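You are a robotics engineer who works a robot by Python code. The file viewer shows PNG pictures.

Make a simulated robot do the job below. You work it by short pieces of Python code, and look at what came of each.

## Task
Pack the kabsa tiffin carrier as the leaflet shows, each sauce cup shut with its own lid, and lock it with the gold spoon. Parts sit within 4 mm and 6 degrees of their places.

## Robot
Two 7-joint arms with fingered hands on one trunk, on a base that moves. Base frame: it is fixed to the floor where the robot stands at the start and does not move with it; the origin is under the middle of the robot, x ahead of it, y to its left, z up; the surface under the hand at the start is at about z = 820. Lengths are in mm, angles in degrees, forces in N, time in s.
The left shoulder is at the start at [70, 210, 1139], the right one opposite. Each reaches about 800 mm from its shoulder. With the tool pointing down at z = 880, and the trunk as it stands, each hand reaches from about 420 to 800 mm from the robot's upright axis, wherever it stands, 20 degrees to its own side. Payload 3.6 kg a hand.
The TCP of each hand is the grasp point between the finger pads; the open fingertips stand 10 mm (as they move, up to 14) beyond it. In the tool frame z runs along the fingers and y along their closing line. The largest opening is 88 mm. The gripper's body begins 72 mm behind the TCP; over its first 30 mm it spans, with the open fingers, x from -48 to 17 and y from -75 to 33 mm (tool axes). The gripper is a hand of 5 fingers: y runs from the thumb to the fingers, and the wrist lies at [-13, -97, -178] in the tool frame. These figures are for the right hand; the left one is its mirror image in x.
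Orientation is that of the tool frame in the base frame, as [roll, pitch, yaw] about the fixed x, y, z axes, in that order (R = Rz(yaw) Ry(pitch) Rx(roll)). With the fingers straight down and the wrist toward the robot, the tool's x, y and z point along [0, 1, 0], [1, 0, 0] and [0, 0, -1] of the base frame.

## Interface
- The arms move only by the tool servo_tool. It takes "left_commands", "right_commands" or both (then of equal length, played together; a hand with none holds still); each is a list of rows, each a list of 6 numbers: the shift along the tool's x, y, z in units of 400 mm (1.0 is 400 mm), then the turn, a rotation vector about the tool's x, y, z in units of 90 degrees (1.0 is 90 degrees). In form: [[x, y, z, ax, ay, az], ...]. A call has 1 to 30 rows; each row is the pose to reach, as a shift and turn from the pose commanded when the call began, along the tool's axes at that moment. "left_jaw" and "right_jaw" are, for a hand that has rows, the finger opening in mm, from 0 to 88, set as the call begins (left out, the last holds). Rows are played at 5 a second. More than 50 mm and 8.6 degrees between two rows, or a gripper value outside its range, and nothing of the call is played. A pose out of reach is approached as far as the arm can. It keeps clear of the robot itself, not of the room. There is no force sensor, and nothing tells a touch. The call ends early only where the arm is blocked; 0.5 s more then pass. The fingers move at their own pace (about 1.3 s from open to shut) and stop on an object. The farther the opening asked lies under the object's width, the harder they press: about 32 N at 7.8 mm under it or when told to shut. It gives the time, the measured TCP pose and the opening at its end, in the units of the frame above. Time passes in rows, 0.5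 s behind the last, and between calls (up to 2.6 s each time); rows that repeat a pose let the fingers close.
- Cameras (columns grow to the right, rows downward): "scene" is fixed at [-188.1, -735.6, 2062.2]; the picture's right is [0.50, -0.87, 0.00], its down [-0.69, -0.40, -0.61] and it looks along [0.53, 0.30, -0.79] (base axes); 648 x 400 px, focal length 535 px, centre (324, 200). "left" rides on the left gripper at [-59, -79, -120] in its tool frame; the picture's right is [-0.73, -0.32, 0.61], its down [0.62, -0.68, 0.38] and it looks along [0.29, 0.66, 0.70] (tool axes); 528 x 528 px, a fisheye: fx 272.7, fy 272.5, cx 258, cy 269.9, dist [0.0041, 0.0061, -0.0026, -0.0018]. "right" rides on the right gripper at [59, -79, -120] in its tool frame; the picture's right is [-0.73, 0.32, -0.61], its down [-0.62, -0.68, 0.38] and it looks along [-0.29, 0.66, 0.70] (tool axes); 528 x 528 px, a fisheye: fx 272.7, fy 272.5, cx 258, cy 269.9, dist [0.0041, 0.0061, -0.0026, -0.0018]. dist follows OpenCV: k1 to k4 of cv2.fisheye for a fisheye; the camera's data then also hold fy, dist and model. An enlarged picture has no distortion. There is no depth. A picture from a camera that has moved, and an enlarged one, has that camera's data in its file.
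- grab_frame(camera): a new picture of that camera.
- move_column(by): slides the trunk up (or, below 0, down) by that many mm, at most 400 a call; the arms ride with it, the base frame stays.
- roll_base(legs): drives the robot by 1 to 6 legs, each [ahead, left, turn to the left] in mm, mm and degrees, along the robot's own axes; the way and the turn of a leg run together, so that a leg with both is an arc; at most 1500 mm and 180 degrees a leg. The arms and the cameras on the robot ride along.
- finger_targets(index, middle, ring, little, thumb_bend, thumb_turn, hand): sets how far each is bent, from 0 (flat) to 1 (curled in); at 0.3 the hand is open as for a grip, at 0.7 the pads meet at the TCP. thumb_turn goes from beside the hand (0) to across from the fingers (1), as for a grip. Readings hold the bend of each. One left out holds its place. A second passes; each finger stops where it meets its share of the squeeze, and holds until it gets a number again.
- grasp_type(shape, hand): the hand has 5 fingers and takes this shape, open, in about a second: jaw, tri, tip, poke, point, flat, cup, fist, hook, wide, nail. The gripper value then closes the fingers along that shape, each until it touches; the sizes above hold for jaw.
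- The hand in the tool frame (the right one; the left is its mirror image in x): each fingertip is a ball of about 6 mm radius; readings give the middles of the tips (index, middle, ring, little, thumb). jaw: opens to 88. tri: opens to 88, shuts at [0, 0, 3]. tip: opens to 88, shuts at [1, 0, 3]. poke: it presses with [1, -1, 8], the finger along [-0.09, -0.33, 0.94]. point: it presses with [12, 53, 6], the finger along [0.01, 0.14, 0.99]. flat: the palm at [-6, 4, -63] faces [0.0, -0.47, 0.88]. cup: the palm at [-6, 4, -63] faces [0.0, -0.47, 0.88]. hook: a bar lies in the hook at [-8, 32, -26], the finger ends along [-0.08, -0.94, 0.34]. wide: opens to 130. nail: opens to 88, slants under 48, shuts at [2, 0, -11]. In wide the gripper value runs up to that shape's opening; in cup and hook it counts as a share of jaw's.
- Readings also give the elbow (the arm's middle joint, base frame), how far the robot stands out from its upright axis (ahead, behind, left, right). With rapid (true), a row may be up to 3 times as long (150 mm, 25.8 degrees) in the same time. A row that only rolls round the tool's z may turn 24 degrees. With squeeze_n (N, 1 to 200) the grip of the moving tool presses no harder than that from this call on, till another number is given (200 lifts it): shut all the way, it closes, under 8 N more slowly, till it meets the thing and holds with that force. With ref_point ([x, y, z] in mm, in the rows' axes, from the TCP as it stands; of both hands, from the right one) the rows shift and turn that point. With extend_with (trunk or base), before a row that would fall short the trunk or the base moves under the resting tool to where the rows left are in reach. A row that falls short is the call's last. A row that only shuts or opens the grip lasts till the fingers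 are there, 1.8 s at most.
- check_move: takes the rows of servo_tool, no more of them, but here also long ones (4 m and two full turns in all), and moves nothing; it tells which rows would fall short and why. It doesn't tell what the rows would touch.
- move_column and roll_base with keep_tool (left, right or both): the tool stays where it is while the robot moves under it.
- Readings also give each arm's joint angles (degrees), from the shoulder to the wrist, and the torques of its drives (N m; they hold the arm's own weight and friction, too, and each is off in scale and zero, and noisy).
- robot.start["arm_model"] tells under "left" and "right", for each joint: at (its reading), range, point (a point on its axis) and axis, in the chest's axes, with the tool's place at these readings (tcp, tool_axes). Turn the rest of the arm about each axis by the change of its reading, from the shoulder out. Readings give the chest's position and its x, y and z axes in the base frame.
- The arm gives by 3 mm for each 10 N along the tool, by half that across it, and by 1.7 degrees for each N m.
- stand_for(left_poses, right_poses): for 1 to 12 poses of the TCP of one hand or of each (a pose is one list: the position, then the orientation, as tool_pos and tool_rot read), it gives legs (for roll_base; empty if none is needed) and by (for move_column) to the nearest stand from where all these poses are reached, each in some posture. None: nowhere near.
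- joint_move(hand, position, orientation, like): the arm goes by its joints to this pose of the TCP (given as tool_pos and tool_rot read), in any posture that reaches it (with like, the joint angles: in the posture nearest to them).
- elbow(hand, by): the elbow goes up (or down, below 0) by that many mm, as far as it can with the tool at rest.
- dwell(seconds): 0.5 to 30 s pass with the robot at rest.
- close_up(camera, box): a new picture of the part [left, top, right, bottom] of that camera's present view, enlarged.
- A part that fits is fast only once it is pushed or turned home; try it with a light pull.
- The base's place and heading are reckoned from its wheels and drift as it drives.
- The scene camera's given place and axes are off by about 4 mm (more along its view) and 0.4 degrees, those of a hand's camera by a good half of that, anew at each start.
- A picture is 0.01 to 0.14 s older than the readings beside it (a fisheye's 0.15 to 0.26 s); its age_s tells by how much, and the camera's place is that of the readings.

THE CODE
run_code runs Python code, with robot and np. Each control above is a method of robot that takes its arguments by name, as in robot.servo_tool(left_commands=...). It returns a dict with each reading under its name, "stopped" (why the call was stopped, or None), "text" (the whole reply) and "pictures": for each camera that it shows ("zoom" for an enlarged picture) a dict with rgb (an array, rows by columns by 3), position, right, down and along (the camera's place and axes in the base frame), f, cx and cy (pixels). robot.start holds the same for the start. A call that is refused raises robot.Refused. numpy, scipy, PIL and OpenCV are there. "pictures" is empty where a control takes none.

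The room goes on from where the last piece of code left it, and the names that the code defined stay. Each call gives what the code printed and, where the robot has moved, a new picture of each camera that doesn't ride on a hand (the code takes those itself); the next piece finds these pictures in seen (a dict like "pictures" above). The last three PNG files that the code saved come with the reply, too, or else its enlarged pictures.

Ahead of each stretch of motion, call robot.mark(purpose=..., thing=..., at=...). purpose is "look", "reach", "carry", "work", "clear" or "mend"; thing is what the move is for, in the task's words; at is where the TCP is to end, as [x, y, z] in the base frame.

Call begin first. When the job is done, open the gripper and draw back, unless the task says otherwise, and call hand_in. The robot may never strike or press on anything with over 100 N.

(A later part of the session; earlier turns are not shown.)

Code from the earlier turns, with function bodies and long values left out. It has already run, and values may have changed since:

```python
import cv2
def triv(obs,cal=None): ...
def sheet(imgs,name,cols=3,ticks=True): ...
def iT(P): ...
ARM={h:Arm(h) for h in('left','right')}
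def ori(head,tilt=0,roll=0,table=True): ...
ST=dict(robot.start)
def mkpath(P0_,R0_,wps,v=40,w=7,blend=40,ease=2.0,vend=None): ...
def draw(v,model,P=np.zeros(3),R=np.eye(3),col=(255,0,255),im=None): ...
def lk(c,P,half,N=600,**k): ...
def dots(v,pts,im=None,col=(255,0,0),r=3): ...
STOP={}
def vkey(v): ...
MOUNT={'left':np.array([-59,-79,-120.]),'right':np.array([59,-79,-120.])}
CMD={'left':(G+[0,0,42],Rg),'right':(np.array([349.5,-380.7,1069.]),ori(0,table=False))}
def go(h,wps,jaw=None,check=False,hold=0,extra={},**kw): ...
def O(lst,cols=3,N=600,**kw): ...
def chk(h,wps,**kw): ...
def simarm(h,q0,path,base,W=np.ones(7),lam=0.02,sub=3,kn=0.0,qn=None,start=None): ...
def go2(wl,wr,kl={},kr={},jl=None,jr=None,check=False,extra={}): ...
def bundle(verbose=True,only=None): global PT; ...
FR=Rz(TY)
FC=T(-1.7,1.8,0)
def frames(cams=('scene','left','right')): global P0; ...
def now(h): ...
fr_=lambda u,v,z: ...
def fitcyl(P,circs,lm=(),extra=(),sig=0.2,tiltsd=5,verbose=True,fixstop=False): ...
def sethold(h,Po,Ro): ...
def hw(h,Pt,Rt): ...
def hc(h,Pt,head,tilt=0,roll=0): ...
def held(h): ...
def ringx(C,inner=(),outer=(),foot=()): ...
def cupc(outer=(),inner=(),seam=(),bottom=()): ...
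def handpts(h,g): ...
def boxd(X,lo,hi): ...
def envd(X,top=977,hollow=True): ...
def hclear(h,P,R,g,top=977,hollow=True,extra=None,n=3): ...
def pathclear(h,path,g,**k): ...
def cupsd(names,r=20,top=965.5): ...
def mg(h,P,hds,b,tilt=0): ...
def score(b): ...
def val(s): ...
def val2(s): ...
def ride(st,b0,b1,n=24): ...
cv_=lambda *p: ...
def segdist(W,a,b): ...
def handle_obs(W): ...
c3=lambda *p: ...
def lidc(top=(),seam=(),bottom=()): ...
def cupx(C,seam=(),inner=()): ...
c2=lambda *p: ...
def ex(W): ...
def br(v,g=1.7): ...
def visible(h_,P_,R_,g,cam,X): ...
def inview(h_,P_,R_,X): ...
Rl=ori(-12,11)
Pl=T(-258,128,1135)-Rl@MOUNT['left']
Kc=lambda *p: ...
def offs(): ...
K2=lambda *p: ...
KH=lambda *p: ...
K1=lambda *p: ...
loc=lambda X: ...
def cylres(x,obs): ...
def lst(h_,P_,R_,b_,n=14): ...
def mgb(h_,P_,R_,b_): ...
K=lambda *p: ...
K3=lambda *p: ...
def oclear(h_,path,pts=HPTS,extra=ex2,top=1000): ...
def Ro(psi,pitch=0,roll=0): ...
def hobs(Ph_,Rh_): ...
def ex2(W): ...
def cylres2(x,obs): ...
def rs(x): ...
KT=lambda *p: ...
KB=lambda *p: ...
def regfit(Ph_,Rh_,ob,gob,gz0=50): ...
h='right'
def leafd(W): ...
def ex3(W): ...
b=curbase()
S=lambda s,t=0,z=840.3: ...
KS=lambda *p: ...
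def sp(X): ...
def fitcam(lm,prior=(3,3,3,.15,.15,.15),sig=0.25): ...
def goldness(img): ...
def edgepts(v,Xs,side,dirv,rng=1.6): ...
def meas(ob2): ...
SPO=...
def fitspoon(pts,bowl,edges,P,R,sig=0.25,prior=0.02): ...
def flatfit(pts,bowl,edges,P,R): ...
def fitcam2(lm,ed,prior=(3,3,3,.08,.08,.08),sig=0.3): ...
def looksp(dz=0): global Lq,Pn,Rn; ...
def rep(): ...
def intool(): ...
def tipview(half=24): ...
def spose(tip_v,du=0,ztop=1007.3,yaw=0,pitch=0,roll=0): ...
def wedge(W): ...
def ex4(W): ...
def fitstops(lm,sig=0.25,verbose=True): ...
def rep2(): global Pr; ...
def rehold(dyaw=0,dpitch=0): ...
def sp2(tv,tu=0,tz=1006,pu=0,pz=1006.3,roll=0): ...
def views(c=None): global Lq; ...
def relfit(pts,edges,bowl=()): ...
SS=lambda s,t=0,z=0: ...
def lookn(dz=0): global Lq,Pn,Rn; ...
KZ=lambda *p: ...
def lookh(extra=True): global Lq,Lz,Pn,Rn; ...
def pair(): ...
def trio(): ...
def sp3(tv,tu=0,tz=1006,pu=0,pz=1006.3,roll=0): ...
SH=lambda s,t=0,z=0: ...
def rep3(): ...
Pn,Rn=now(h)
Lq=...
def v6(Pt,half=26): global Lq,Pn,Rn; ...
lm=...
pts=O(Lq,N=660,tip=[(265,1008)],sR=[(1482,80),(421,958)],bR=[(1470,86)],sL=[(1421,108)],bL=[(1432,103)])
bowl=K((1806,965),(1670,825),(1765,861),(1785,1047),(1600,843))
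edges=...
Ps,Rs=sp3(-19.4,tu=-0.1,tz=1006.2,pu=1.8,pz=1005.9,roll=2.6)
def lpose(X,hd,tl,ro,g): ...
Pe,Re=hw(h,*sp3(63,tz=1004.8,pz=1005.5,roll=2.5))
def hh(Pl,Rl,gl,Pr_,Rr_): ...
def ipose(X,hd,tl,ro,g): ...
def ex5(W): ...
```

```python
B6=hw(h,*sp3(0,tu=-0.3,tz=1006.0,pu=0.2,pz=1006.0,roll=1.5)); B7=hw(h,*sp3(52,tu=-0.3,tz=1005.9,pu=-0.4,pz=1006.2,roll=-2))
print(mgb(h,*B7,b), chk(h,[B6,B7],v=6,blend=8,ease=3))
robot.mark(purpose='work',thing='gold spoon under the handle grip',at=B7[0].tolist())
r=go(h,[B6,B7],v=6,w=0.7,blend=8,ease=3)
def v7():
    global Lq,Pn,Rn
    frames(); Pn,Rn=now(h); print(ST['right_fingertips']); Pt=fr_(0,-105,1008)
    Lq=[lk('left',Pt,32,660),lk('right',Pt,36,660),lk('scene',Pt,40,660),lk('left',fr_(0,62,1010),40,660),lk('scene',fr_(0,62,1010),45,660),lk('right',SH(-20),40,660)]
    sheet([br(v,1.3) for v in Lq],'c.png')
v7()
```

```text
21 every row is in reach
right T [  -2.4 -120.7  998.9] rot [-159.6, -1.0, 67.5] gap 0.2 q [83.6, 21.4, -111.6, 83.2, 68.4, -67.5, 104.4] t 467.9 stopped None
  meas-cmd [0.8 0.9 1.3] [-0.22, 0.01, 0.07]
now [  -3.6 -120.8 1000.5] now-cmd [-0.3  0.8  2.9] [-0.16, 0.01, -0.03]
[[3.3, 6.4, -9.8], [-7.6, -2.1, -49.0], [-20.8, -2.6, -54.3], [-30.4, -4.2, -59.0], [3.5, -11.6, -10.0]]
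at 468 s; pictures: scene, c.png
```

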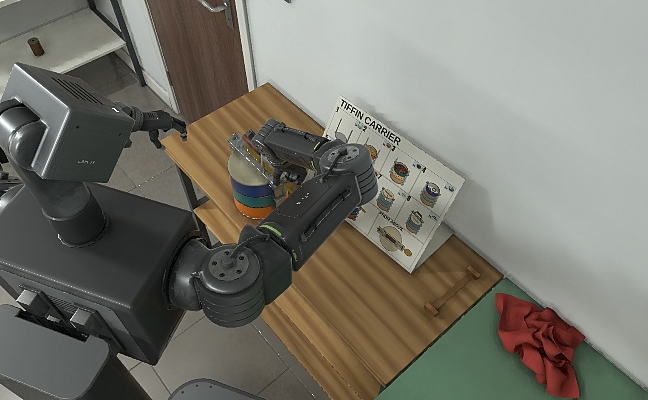

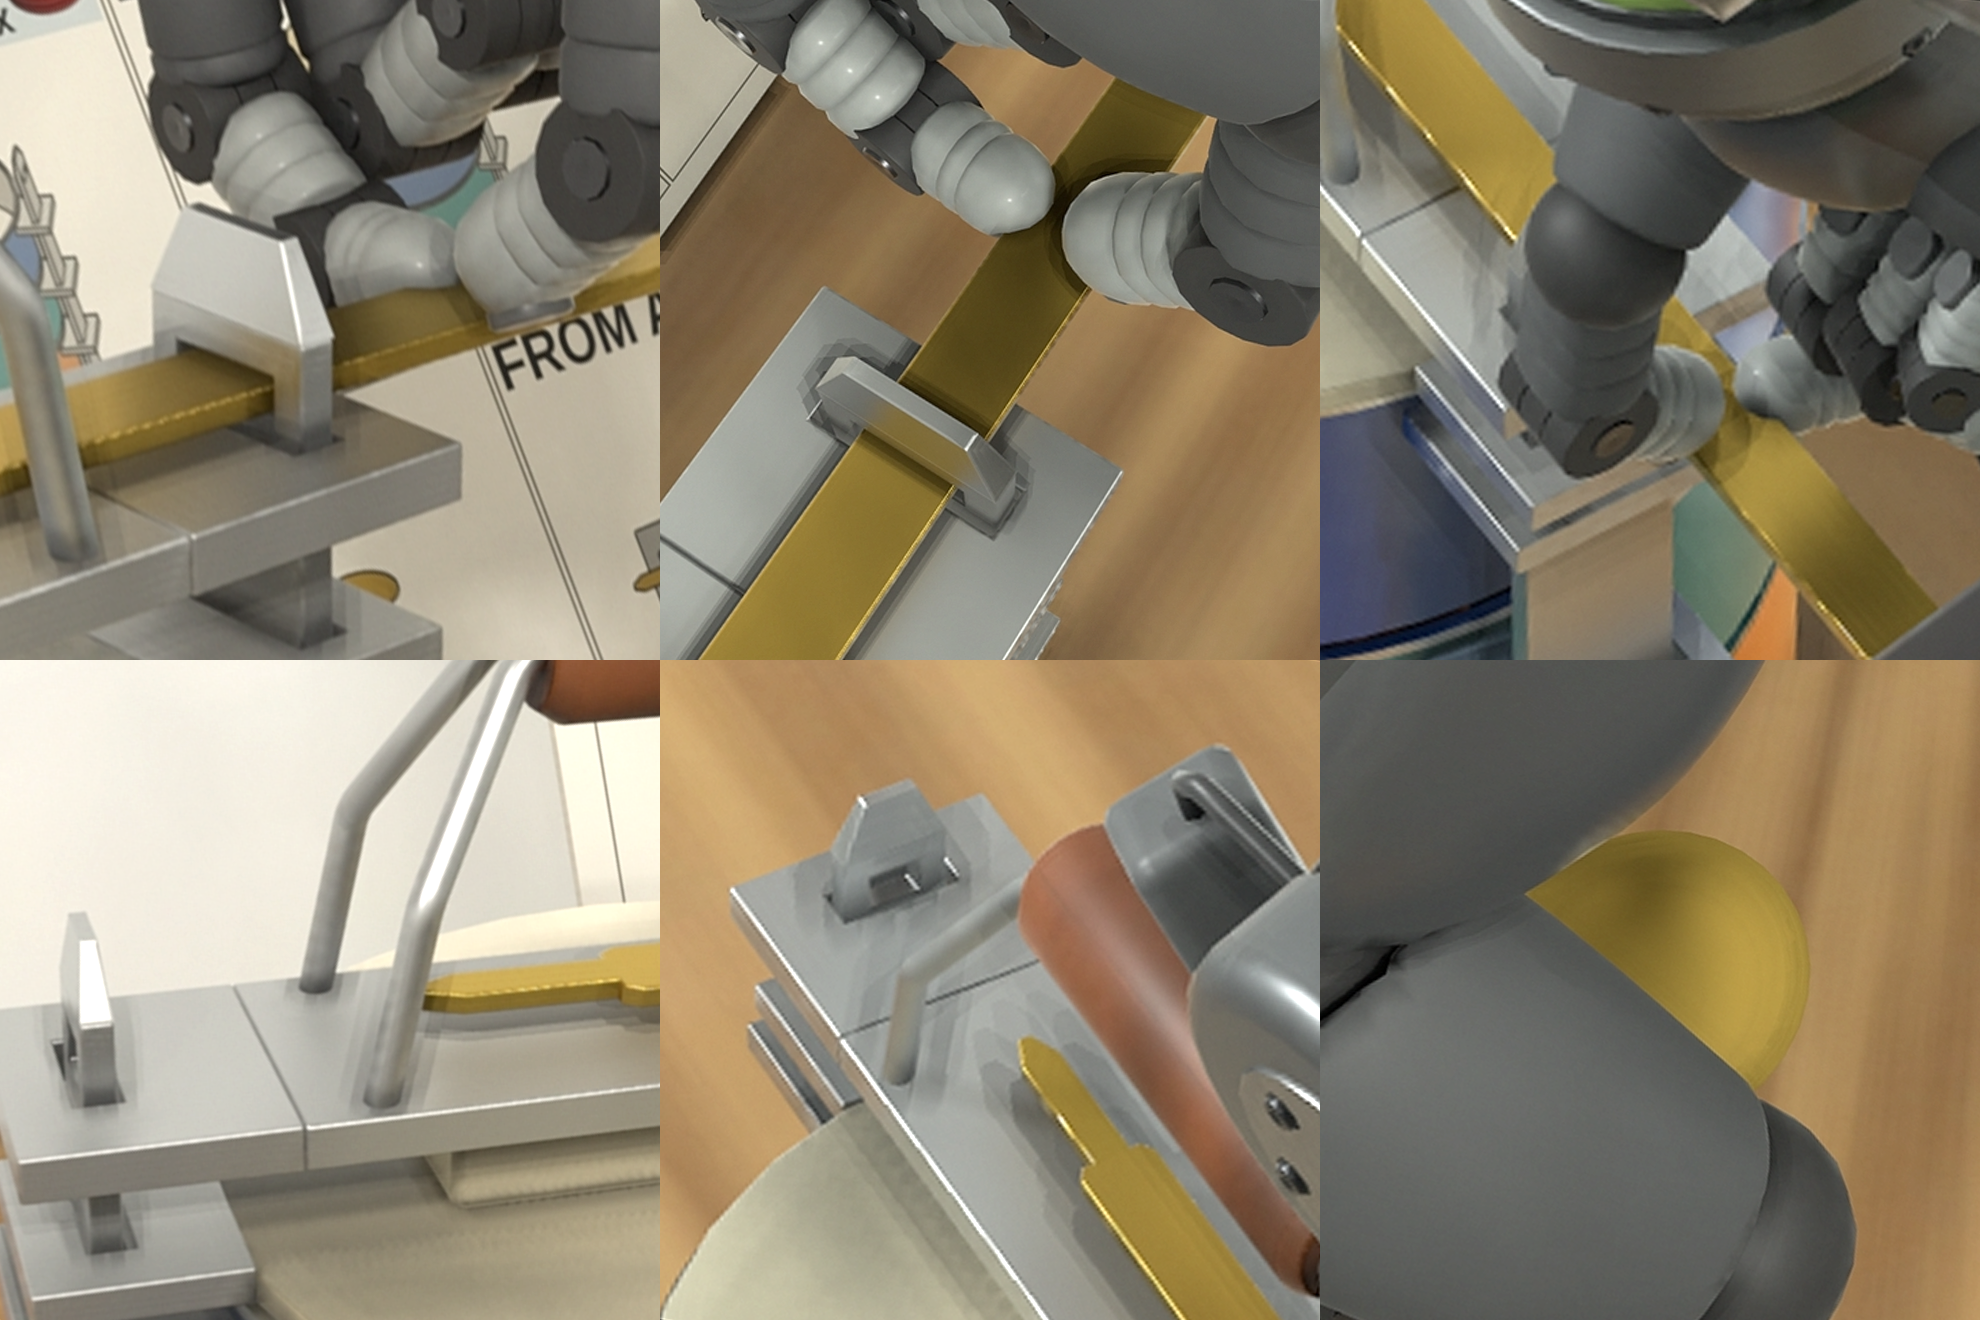

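```python
lm=O(Lq,N=660,wt_fi=[(180,207),(826,381)],wt_ni=[(282,240),(968,451)],wt_no=[(296,236),(976,435)],wt_fo=[(194,203),(838,358)],wb_fi=[(152,287)],wb_ni=[(302,346)],wb_no=[(332,338)],hwn=[(460,442),(1122,471)],hwf=[(823,287)],e_fi_t=[(176,334)],e_ni_t=[(274,371)],
  nt_no=[(80,940),(857,795)],nt_ni=[(95,939),(863,803)],nt_fo=[(69,914),(909,778)],nt_fi=[(85,912),(915,787)],nb_no=[(82,1026)],nb_ni=[(111,1024),(840,868)],hnn=[(22,1162),(730,887)],hnf=[(980,794)],s_nni=[(124,1102),(845,921)])
fitstops(lm)
pts=O(Lq,N=660,tip=[(1024,1038)],sR=[(1147,1146),(600,953)],bR=[(1129,1148)],sL=[(1083,1168)],bL=[(1095,1161)])
bowl=K((1810,975),(1660,830),(1765,863),(1785,1057),(1590,848))
edges=[((-5.8,-0.1),o) for o in K((700,659),(862,432),(1000,236),(1116,77),(0,405),(420,289),(1420,0),(1550,150))]+[((5.8,-2.4),o) for o in K((844,659),(955,490),(1090,290),(1207,115),(0,492),(350,388),(659,283))]
Ps,Rs=fitspoon(pts,bowl,edges,*held(h)); rep3()
k=vkey(Lq[1]); Pr=Pn+Lq[1].R0@STOP[k][:3]; print('TCP',FR.T@(Pr-FC),[(FR.T@(Pr+Rn@f_-FC)).round(1).tolist() for f_ in np.array(ST['right_fingertips'])[[0,4]]])
X,e=triv(K((176,128),(737,36))); print('PIP',FR.T@(X-FC),e); X,e=triv(K((587,168),(1238,298))); print('thumb IP',FR.T@(X-FC),e)
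sheet([dots(v,list(PT[k] for k,_ in lm),im=draw(v,SPO,Ps,Rs,im=br(v,1.35))) for v in Lq],'c.png')
```

```text
[('left', [0.01, -1.05, 2.24, -0.02, -0.03, 0.02]), ('right', [1.13, 1.33, 3.18, 0.03, 0.02, 0.04]), ('scene', [0.25, 0.01, -0.04, 0.0, 0.0, 0.0])] 
 res [0.3, -0.1, 1.2, -0.5, -0.4, 0.1, -0.9, 0.1, -0.1, 0.0, -0.5, -0.0, 0.5, -0.1, 1.2, 0.1, -0.1, -0.1, -0.2, -0.1, -0.2, -0.3, 0.1, -0.0, -0.2, 0.2, -0.8, -0.0, 0.1, 0.3, -0.2, 0.4, -0.0, 0.2, -0.1, 0.3, 0.3, 0.1, 0.0, 0.4, -0.0, 0.0, -0.1, -0.0, 0.1, 0.0, -0.0, -0.0, -0.2, -0.1, 0.3, -0.3, 0.4, -0.5, -0.3, -0.1, -0.3, -0.2, 0.3, -0.3, 0.1, 0.1, -0.1, 0.2]
neck [  -2.4 -171.  1007. ] tip [  -1.5   53.2 1009.9] roll,pitch,yaw [-0.3 -0.7 89.8] sd [0.1 0.2 0.2 0.3 0.8 0.1] 
 res [0.3, 0.1, -0.7, 0.0, -0.5, -0.4, 0.3, 0.3, 0.0, 0.1, -0.2, 0.5, -0.2, 0.3, 0.1, 0.4, 0.2, 0.2, 0.2, 0.0, 0.2, -0.0, 0.5, 0.2, -0.2, 0.1, -0.2, -0.3, -0.4, 0.2, 0.5, -0.5]
tip [0.3, 51.4, 1008.7] shoulder [0.1, 26.7, 1008.4] pinch [-0.5, -122.3, 1006.4] rpy [-0.3 -0.7 -0.2]
TCP [  -1.3 -125.2  998. ] [[8.3, -122.7, 1005.0], [-8.4, -121.4, 1011.5]]
PIP [  40.6 -118.  1016.2] [0.14, 0.14]
thumb IP [ -21.3 -115.9 1027. ] [0.11, 0.11]
at 468 s; pictures: c.png
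```

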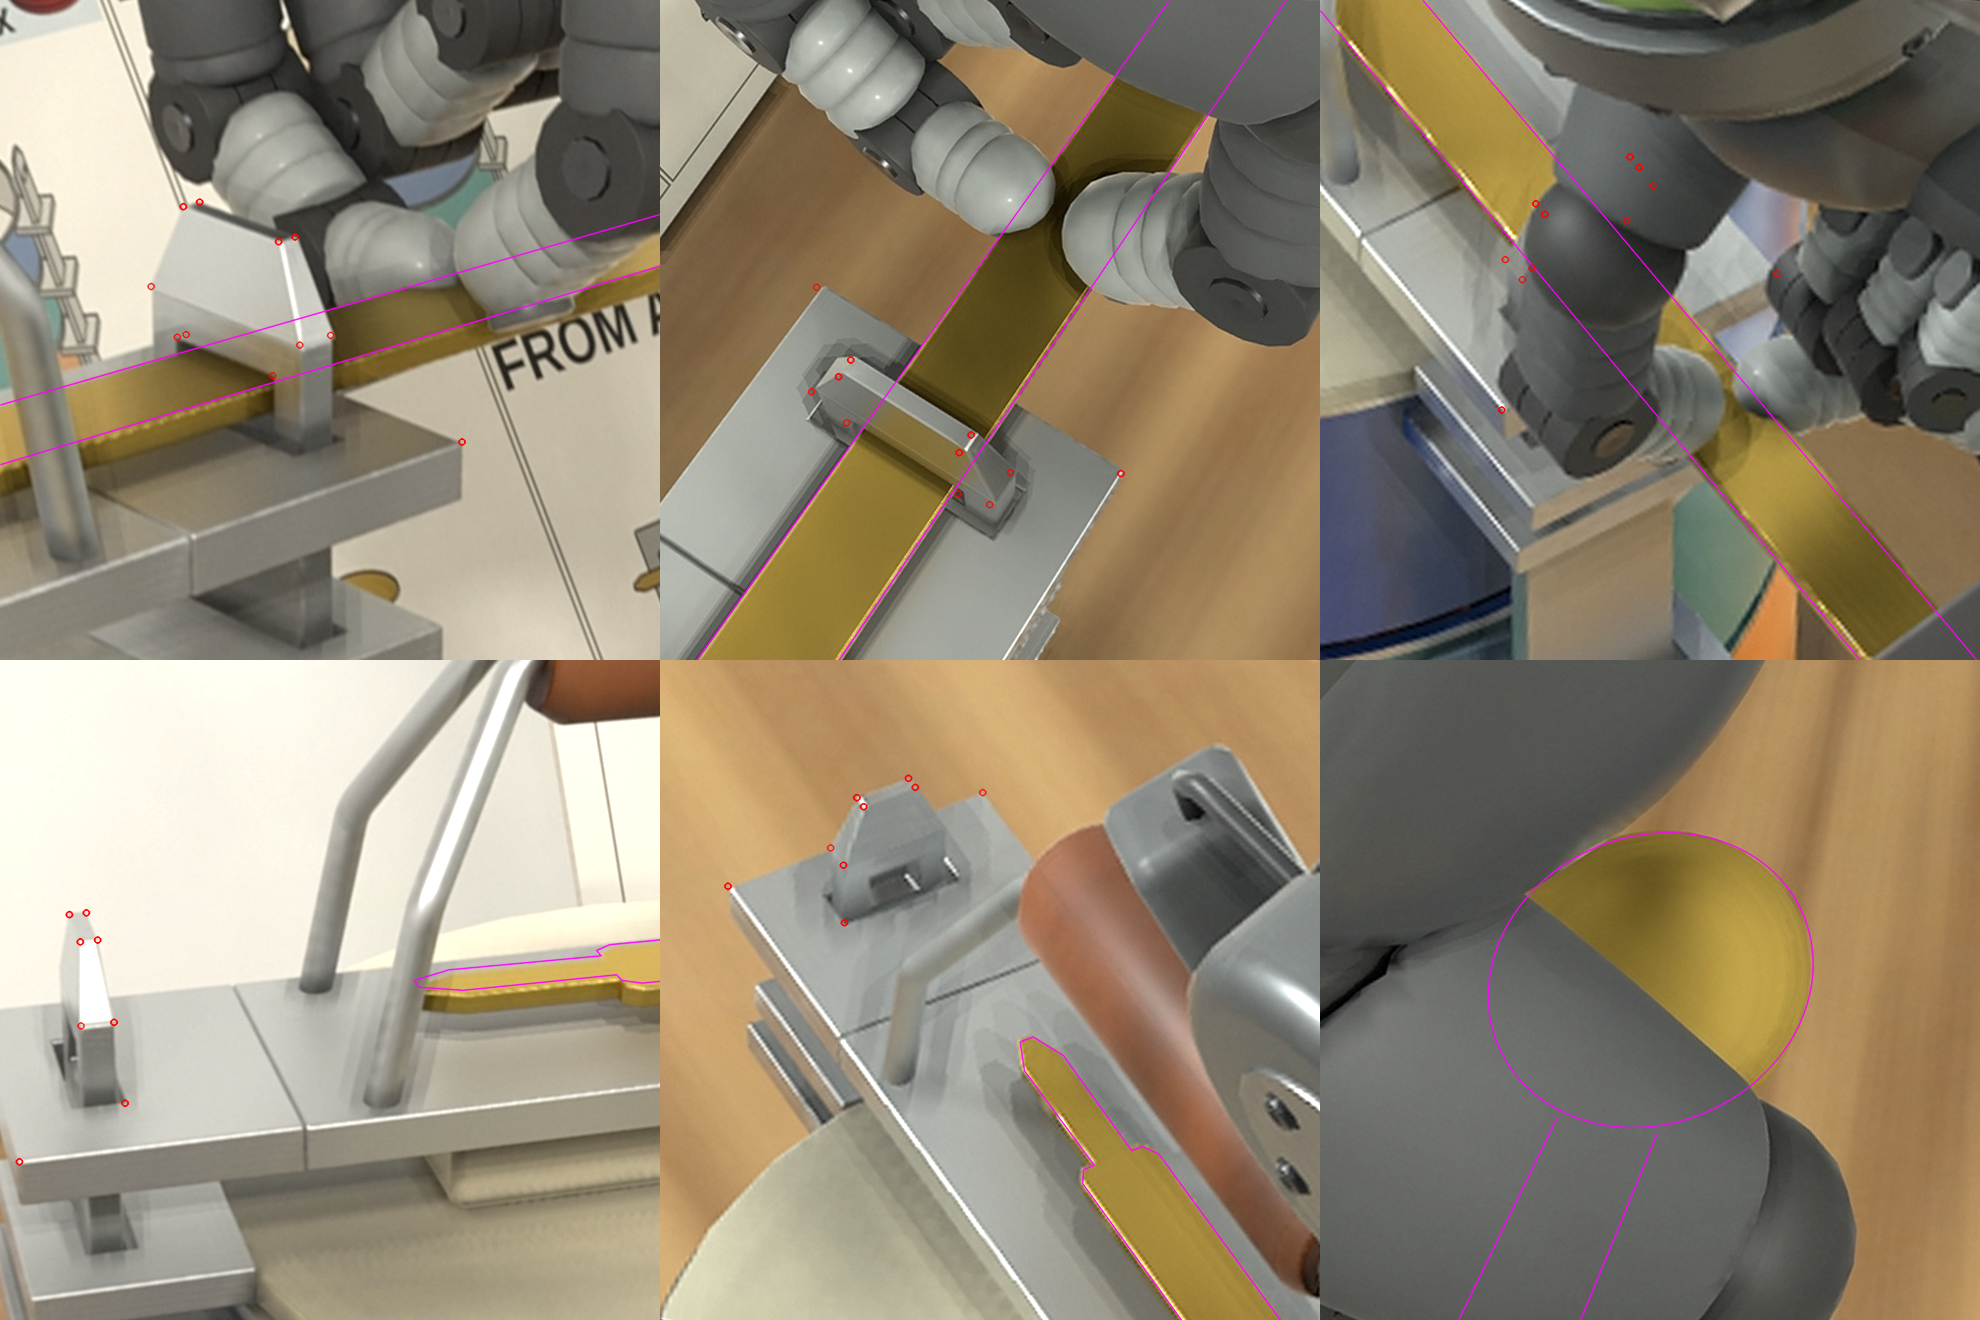

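```python
Ps,Rs=sp3(51.5,tu=0.3,tz=1008.2,pu=-0.5,pz=1006.4,roll=-0.5); sethold(h,Ps,Rs)
B8=hw(h,*sp3(64,tu=0.0,tz=1005.4,pu=-0.2,pz=1005.8,roll=-0.5))
gL=70; LO=(-6,13,0)
L1=ipose(fr_(-22,77,1050),*LO,gL); L2=ipose(fr_(0,65,1044),*LO,gL); L3=ipose(fr_(0,63,1025),*LO,gL); L4=ipose(fr_(0,62,1013.5),*LO,gL)
kl=dict(v=16,w=3,blend=[25,10],ease=3)
pl=mkpath(*CMD['left'],[L1,L2,L3],**kl); print(len(pl),pathclear('left',pl,gL,top=985,hollow=False,extra=ex5)); print(pathclear('left',pl,46,top=985,hollow=False,extra=ex5)); print(hclear('left',*L4,gL,top=985,hollow=False,extra=ex5,n=5))
print(go2([L1,L2,L3],[B8],kl=kl,kr=dict(v=1.5,w=0.15,ease=2),check=True),len(mkpath(*CMD[h],[B8],v=1.5,w=0.15,ease=2)))
for q,e,el in simarm('left',ST['left_joints'] if 'left_joints' in ST else ST[[k for k in ST if 'left' in k and 'joint' in k][0]],pl,b,start=CMD['left'])[::4]: print(q.round(0),round(e,1),iT(el).round(0))
print(ARM['left'].rng.T)
```

```text
in tool [-48.9   0.2 -11.3] axis [ 0.  -0.4 -0.9]
13 [('wire', (5.4, 'idx', 12)), ('npost', (6.7, 'mid', 12)), ('grip', (10.7, 'idx', 12)), ('plate', (16.1, 'idx', 12))]
[('wire', (-1.0, 'idx', 12)), ('npost', (5.5, 'mid', 11)), ('grip', (11.7, 'idx', 12)), ('plate', (13.4, 'idx', 12))]
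[(3.4, 'wire', 'idx'), (4.6, 'plate', 'idx'), (6.6, 'npost', 'mid'), (9.5, 'grip', 'idx'), (15.3, 'cover', 'idx')]
13 every row is in reach
True 11
[ 45.  59. -61.  93.  82. -34. -20.] 0.0 [-558.  182. 1245.]
[ 47.  53. -62.  94.  67. -36.  -3.] 0.0 [-527.  175. 1230.]
[ 48.  43. -61.  92.  53. -40.  10.] 0.0 [-481.  156. 1210.]
[ 48.  38. -62.  87.  50. -38.  10.] 0.0 [-465.  143. 1199.]
[[ -66.  -23. -147.    2. -164.  -81. -172.]
 [ 170.  147.  147.  144.  164.   81.  172.]]
at 468 s; pictures: scene
```

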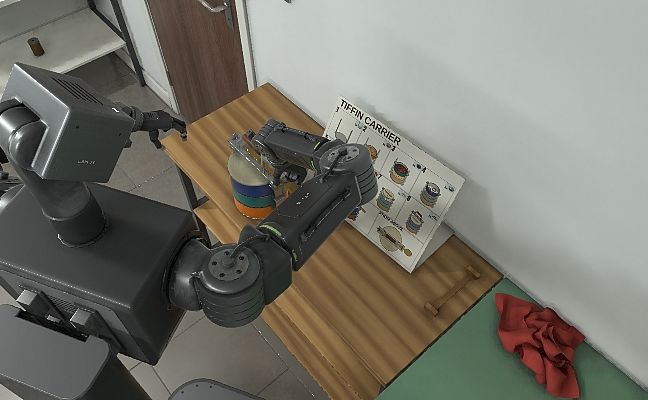

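```python
B8=hw(h,*sp3(63.3,tu=0.0,tz=1005.6,pu=-0.2,pz=1005.9,roll=-0.5))
L2=ipose(fr_(0,66,1046),*LO,gL); L3=ipose(fr_(0,64.5,1031),*LO,gL); kl=dict(v=14,w=3,blend=[25,8],ease=3)
robot.mark(purpose='work',thing='gold spoon (slide it in; left fingers over its tip)',at=B8[0].tolist())
r=go2([L1,L2,L3],[B8],kl=kl,kr=dict(v=1.3,w=0.15,ease=2),jl=gL)
def v8():
    global Lq,Pn,Rn,Pl,Rl
    frames(); Pn,Rn=now(h); Pl,Rl=now('left'); print(ST['right_fingertips'],ST['left_fingertips']); Pt=fr_(0,-102,1008)
    Lq=[lk('left',fr_(0,72,1016),36,660),lk('right',Pt,30,660),lk('scene',fr_(0,70,1016),42,660),lk('left',fr_(0,-100,1010),40,660),lk('scene',Pt,40,660),lk('right',SH(-20),40,660)]
    sheet([br(v,1.2) for v in Lq],'c.png')
v8()
```

```text
left T [ -40.3   77.6 1024.7] rot [167.0, -0.2, 65.2] gap 69.9 q [47.4, 38.4, -61.1, 88.1, 50.1, -38.5, 9.9] t 471.1 stopped None
  meas-cmd [ 1.  -0.6  0.2]
right T [  -2.  -109.2  996. ] rot [-159.6, -0.1, 67.7] gap 0.2 q [83.0, 18.7, -111.1, 79.7, 69.3, -68.4, 103.1] t 471.1 stopped None
  meas-cmd [ 0.9  0.6 -1.1]
now [  -3.9 -108.7  997.6] now-cmd [-1.   1.1  0.4] [-0.25, 0.14, -0.01]
now [ -41.6   79.1 1026.7] now-cmd [-0.3  0.9  2.1] [0.13, -0.05, -0.02]
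[[3.3, 6.4, -9.8], [-7.6, -2.1, -49.0], [-20.8, -2.6, -54.3], [-30.4, -4.2, -59.0], [3.5, -11.6, -10.0]] [[-8.1, 41.0, 2.8], [6.1, 40.7, 2.8], [21.3, -4.9, -46.0], [29.7, -7.0, -51.7], [0.6, -42.0, 3.2]]
at 471 s; pictures: scene, c.png
```

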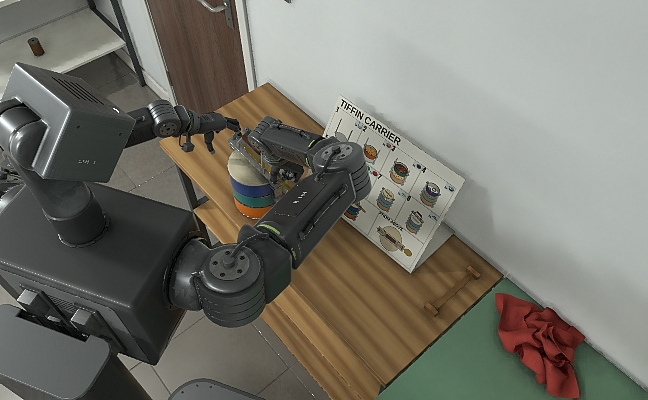

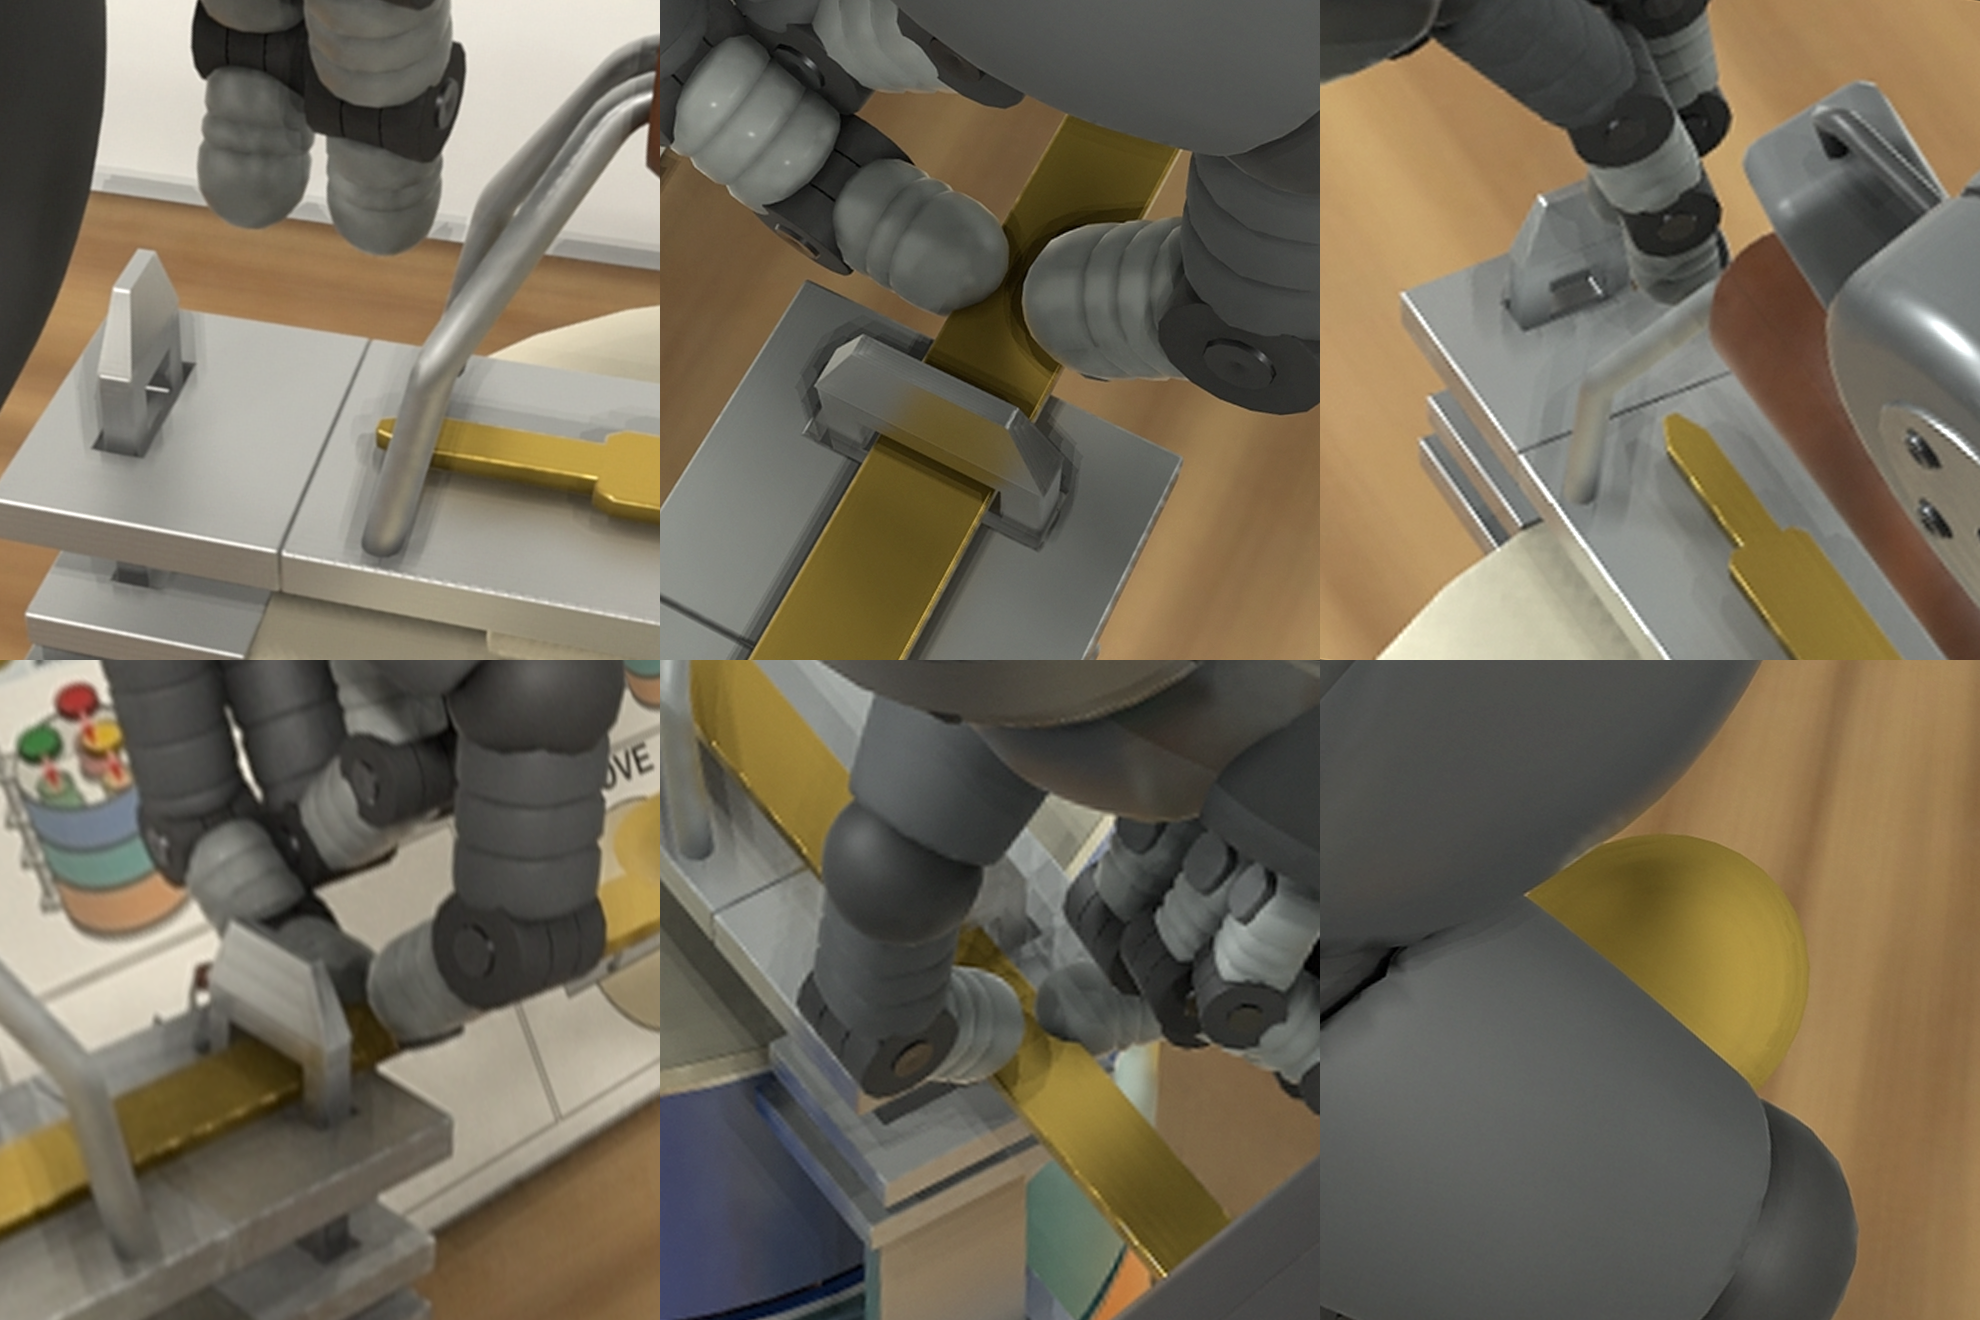

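```python
lm=O(Lq,N=660,nt_no=[(114,289),(1538,194)],nt_ni=[(128,291),(1544,203)],nt_fo=[(138,250)],nt_fi=[(153,251)],nb_no=[(98,376)],nb_ni=[(130,379),(1519,272)],hnn=[(1402,294)],s_nni=[(142,458),(1524,330)],s_nno=[(92,449)],s_nfi=[(198,364)],
 wt_ni=[(1008,425),(310,966)],wt_no=[(1017,408)],wt_fi=[(850,355),(226,925)],wt_fo=[(862,335)],hwn=[(1182,460),(452,1116)],hwf=[(809,282)],s_wni=[(1036,548)])
fitstops(lm)
pts=O(Lq,N=660,tip=[(381,421),(1671,414)],sR=[(614,432),(1800,529)],sL=[(599,484),(1733,550)])
bowl=K((1809,975),(1660,834),(1765,867),(1785,1057),(1590,852))
edges=[((-5.8,-0.1),o) for o in K((751,659),(876,432),(1005,225),(1067,114),(0,1147),(230,1042))]+[((5.8,-2.4),o) for o in K((906,659),(995,492),(1062,368),(1183,150),(0,1228),(290,1100))]
Ps,Rs=fitspoon(pts,bowl,edges,*held(h)); rep3()
fv=lambda X:(FR.T@(X-FC)).round(1)
Pr=Pn+Lq[1].R0@STOP[vkey(Lq[1])][:3]; print('R TCP',fv(Pr),[fv(Pr+Rn@f_).tolist() for f_ in np.array(ST['right_fingertips'])[[0,4]]])
Plr=Pl+Lq[0].R0@STOP[vkey(Lq[0])][:3]; LT=[Plr+Rl@f_ for f_ in np.array(ST['left_fingertips'])[[0,1]]]; print('L tips',[fv(x).tolist() for x in LT])
X,e=triv(K((385,203),(1675,262))); print('idx seen',fv(X),e)
def ball(v,X,r,im,col=(0,255,0)):
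    u=v.proj(X).ravel(); rr=r*v.f/np.linalg.norm(X-v.pos0); im=im.copy(); cv2.circle(im,(int(u[0]*16),int(u[1]*16)),int(rr*16),col,1,cv2.LINE_AA,4); return im
ims=[dots(v,list(PT[k] for k,_ in lm),im=draw(v,SPO,Ps,Rs,im=br(v,1.25))) for v in Lq]
for i in (0,2):
    for X in LT: ims[i]=ball(Lq[i],X,6,ims[i])
sheet(ims,'c.png')
```

```text
[('left', [0.32, -2.47, 0.94, 0.06, 0.01, -0.02]), ('right', [1.55, -0.09, 0.15, 0.03, 0.05, -0.01]), ('scene', [0.19, -0.08, 0.03, 0.0, 0.0, 0.0])] 
 res [-0.2, 0.0, -0.1, 0.3, 0.2, 0.1, 0.1, 0.4, -0.0, 0.0, 0.2, 0.2, 0.0, -0.3, 0.1, 0.0, 0.5, -0.4, -0.4, -0.4, 0.1, -0.1, -0.1, 0.1, 0.0, -0.1, -0.4, 0.2, -0.3, 0.2, -0.5, 0.0, -0.1, -0.1, 0.4, 0.1, 0.5, -0.3, 0.4, 0.1, 0.0, -0.2, 0.0, 0.2, -0.4, -0.2, 0.0, 0.1]
neck [  -2.1 -158.9 1006.6] tip [  -1.5   65.3 1006.8] roll,pitch,yaw [ 0.4 -0.  89.8] sd [0.1 0.1 0.2 0.3 0.9 0.1] 
 res [0.3, 0.0, 0.3, -0.1, -0.2, 0.2, -0.4, -0.4, 0.2, 0.0, 0.1, -0.1, -0.2, -0.0, -0.2, 0.6, 0.0, 0.4, -0.2, 0.3, 0.1, 0.3, -0.2, 0.0, -0.1, -0.2, 0.0, -0.8, -0.1]
tip [0.2, 63.5, 1005.5] shoulder [0.2, 38.8, 1005.5] pinch [-0.2, -110.2, 1005.4] rpy [ 0.4 -0.  -0.1]
R TCP [  -1.3 -111.7  998.1] [[8.3, -109.1, 1005.1], [-8.5, -107.8, 1011.6]]
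L tips [[1.6, 63.3, 1033.7], [2.8, 77.4, 1033.7]]
idx seen [   0.5   63.7 1034.4] [0.41, 0.41]
at 471 s; pictures: c.png
```

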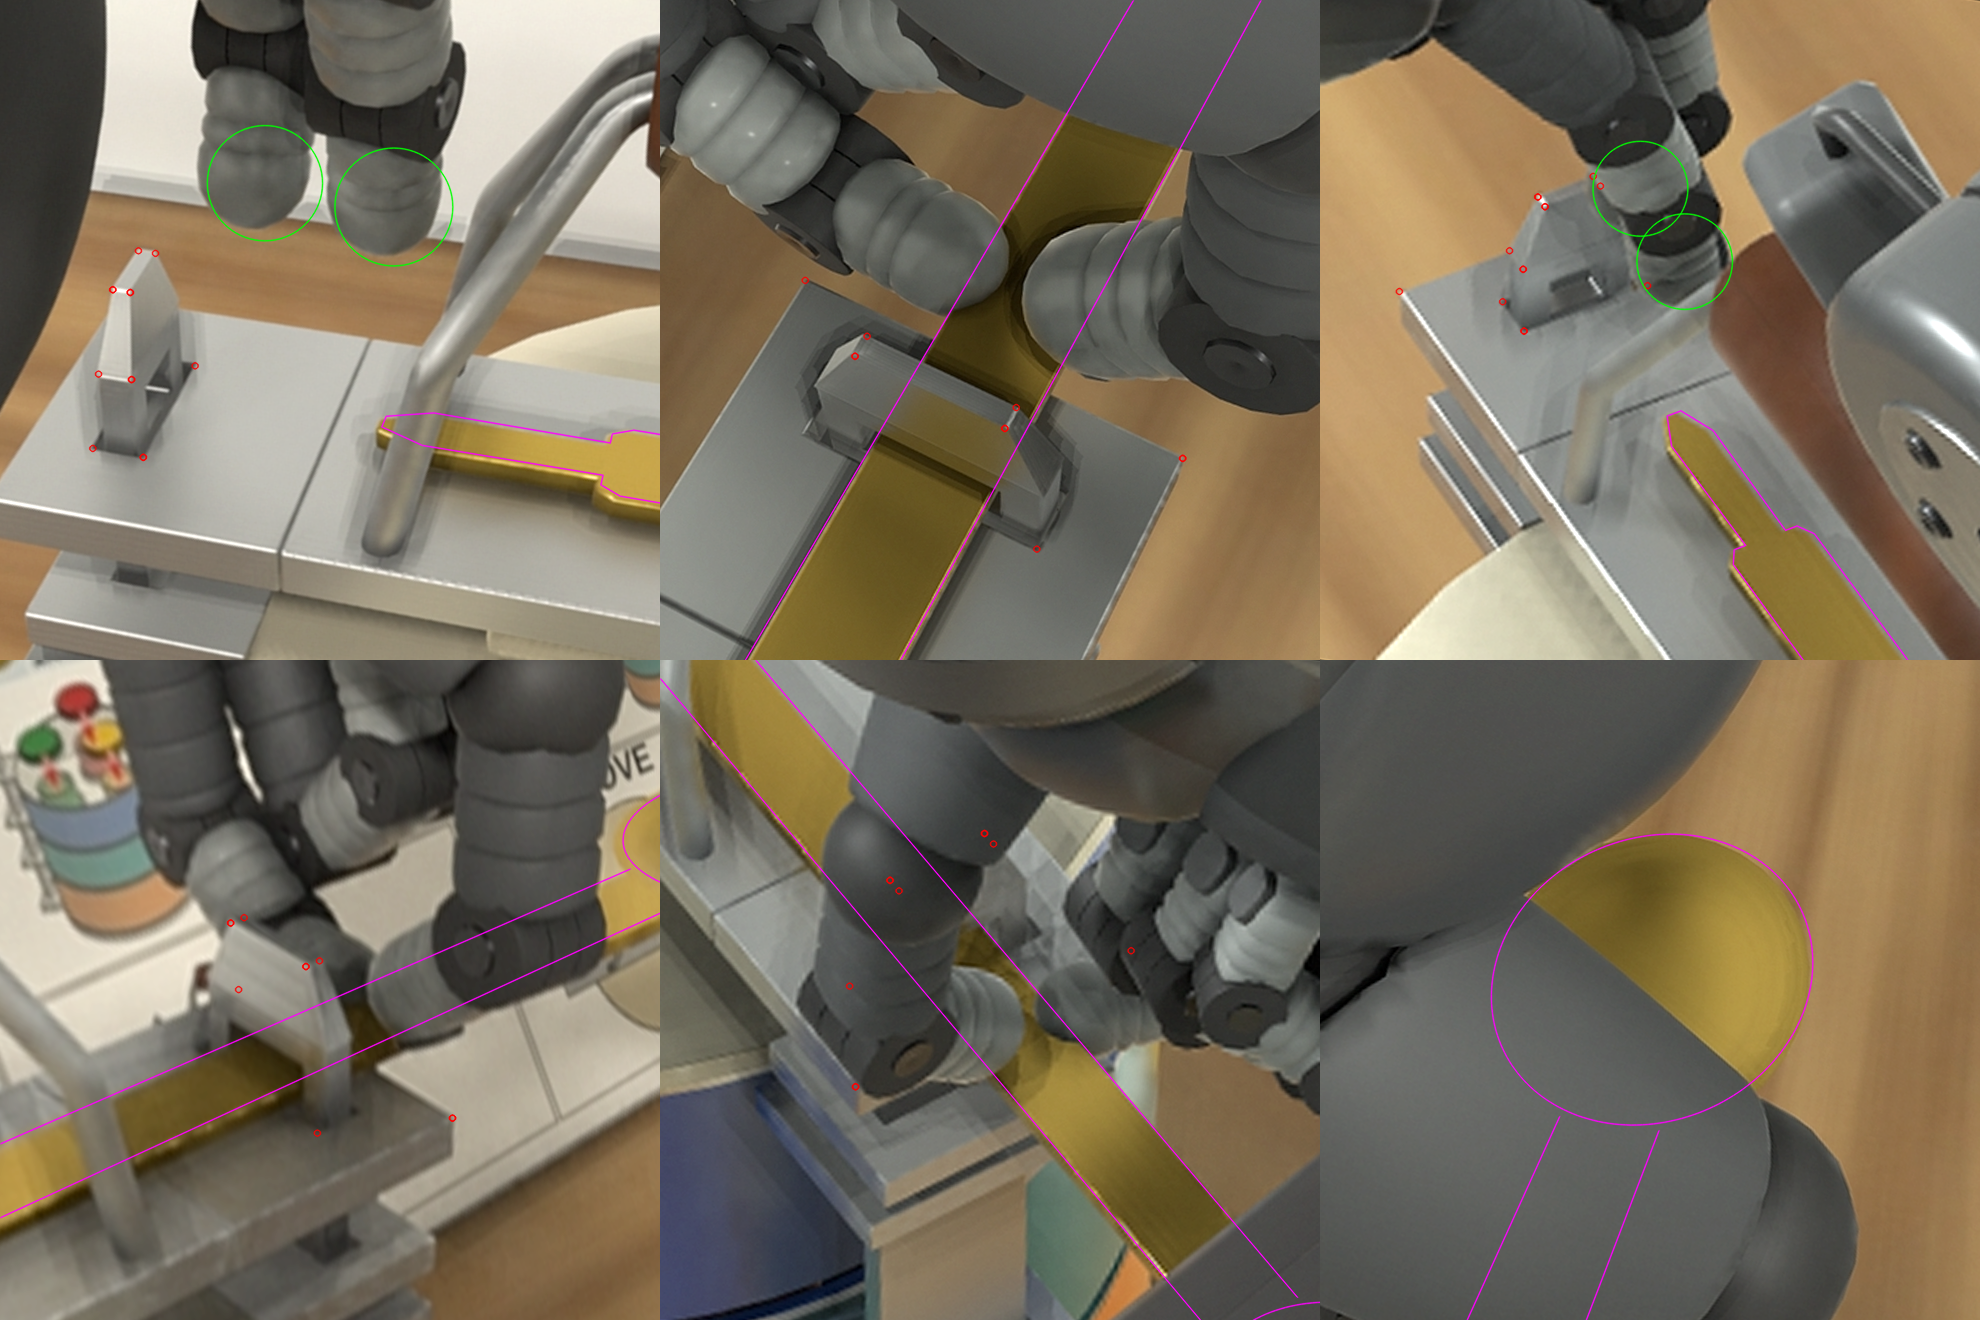

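```python
P_,R_=CMD['left']; L5=(P_+FR@np.array([-0.5,-1.0,-10]),R_); L6=(P_+FR@np.array([-0.7,-2.6,-20.8]),R_)
robot.mark(purpose='reach',thing='tip of the gold spoon (keep it from tipping)',at=L6[0].tolist())
r=go('left',[L5,L6],v=4,blend=3,ease=2)
v8()
Lq[0]=lk('left',fr_(0,70,1014),28,660); Lq[2]=lk('scene',fr_(0,66,1014),32,660); sheet([br(v,1.2) for v in Lq],'c.png')
```

```text
left T [ -41.9   76.5 1003. ] rot [167.0, -0.2, 65.2] gap 69.9 q [45.6, 37.2, -61.6, 85.7, 49.0, -36.0, 9.1] t 473.3 stopped None
  meas-cmd [ 0.1  0.9 -0.7] [0.2, -0.02, -0.16]
now [  -3.9 -108.8  997.6] now-cmd [-1.   1.   0.4] [-0.25, 0.15, -0.01]
now [ -41.3   74.4 1003.4] now-cmd [ 0.6 -1.2 -0.4] [0.16, -0.04, -0.04]
[[3.3, 6.4, -9.8], [-7.6, -2.1, -49.0], [-20.8, -2.6, -54.3], [-30.4, -4.2, -59.0], [3.5, -11.6, -10.0]] [[-8.1, 41.0, 2.8], [6.1, 40.7, 2.8], [21.3, -4.9, -46.0], [29.7, -7.0, -51.7], [0.6, -42.0, 3.2]]
at 473 s; pictures: scene, c.png
```

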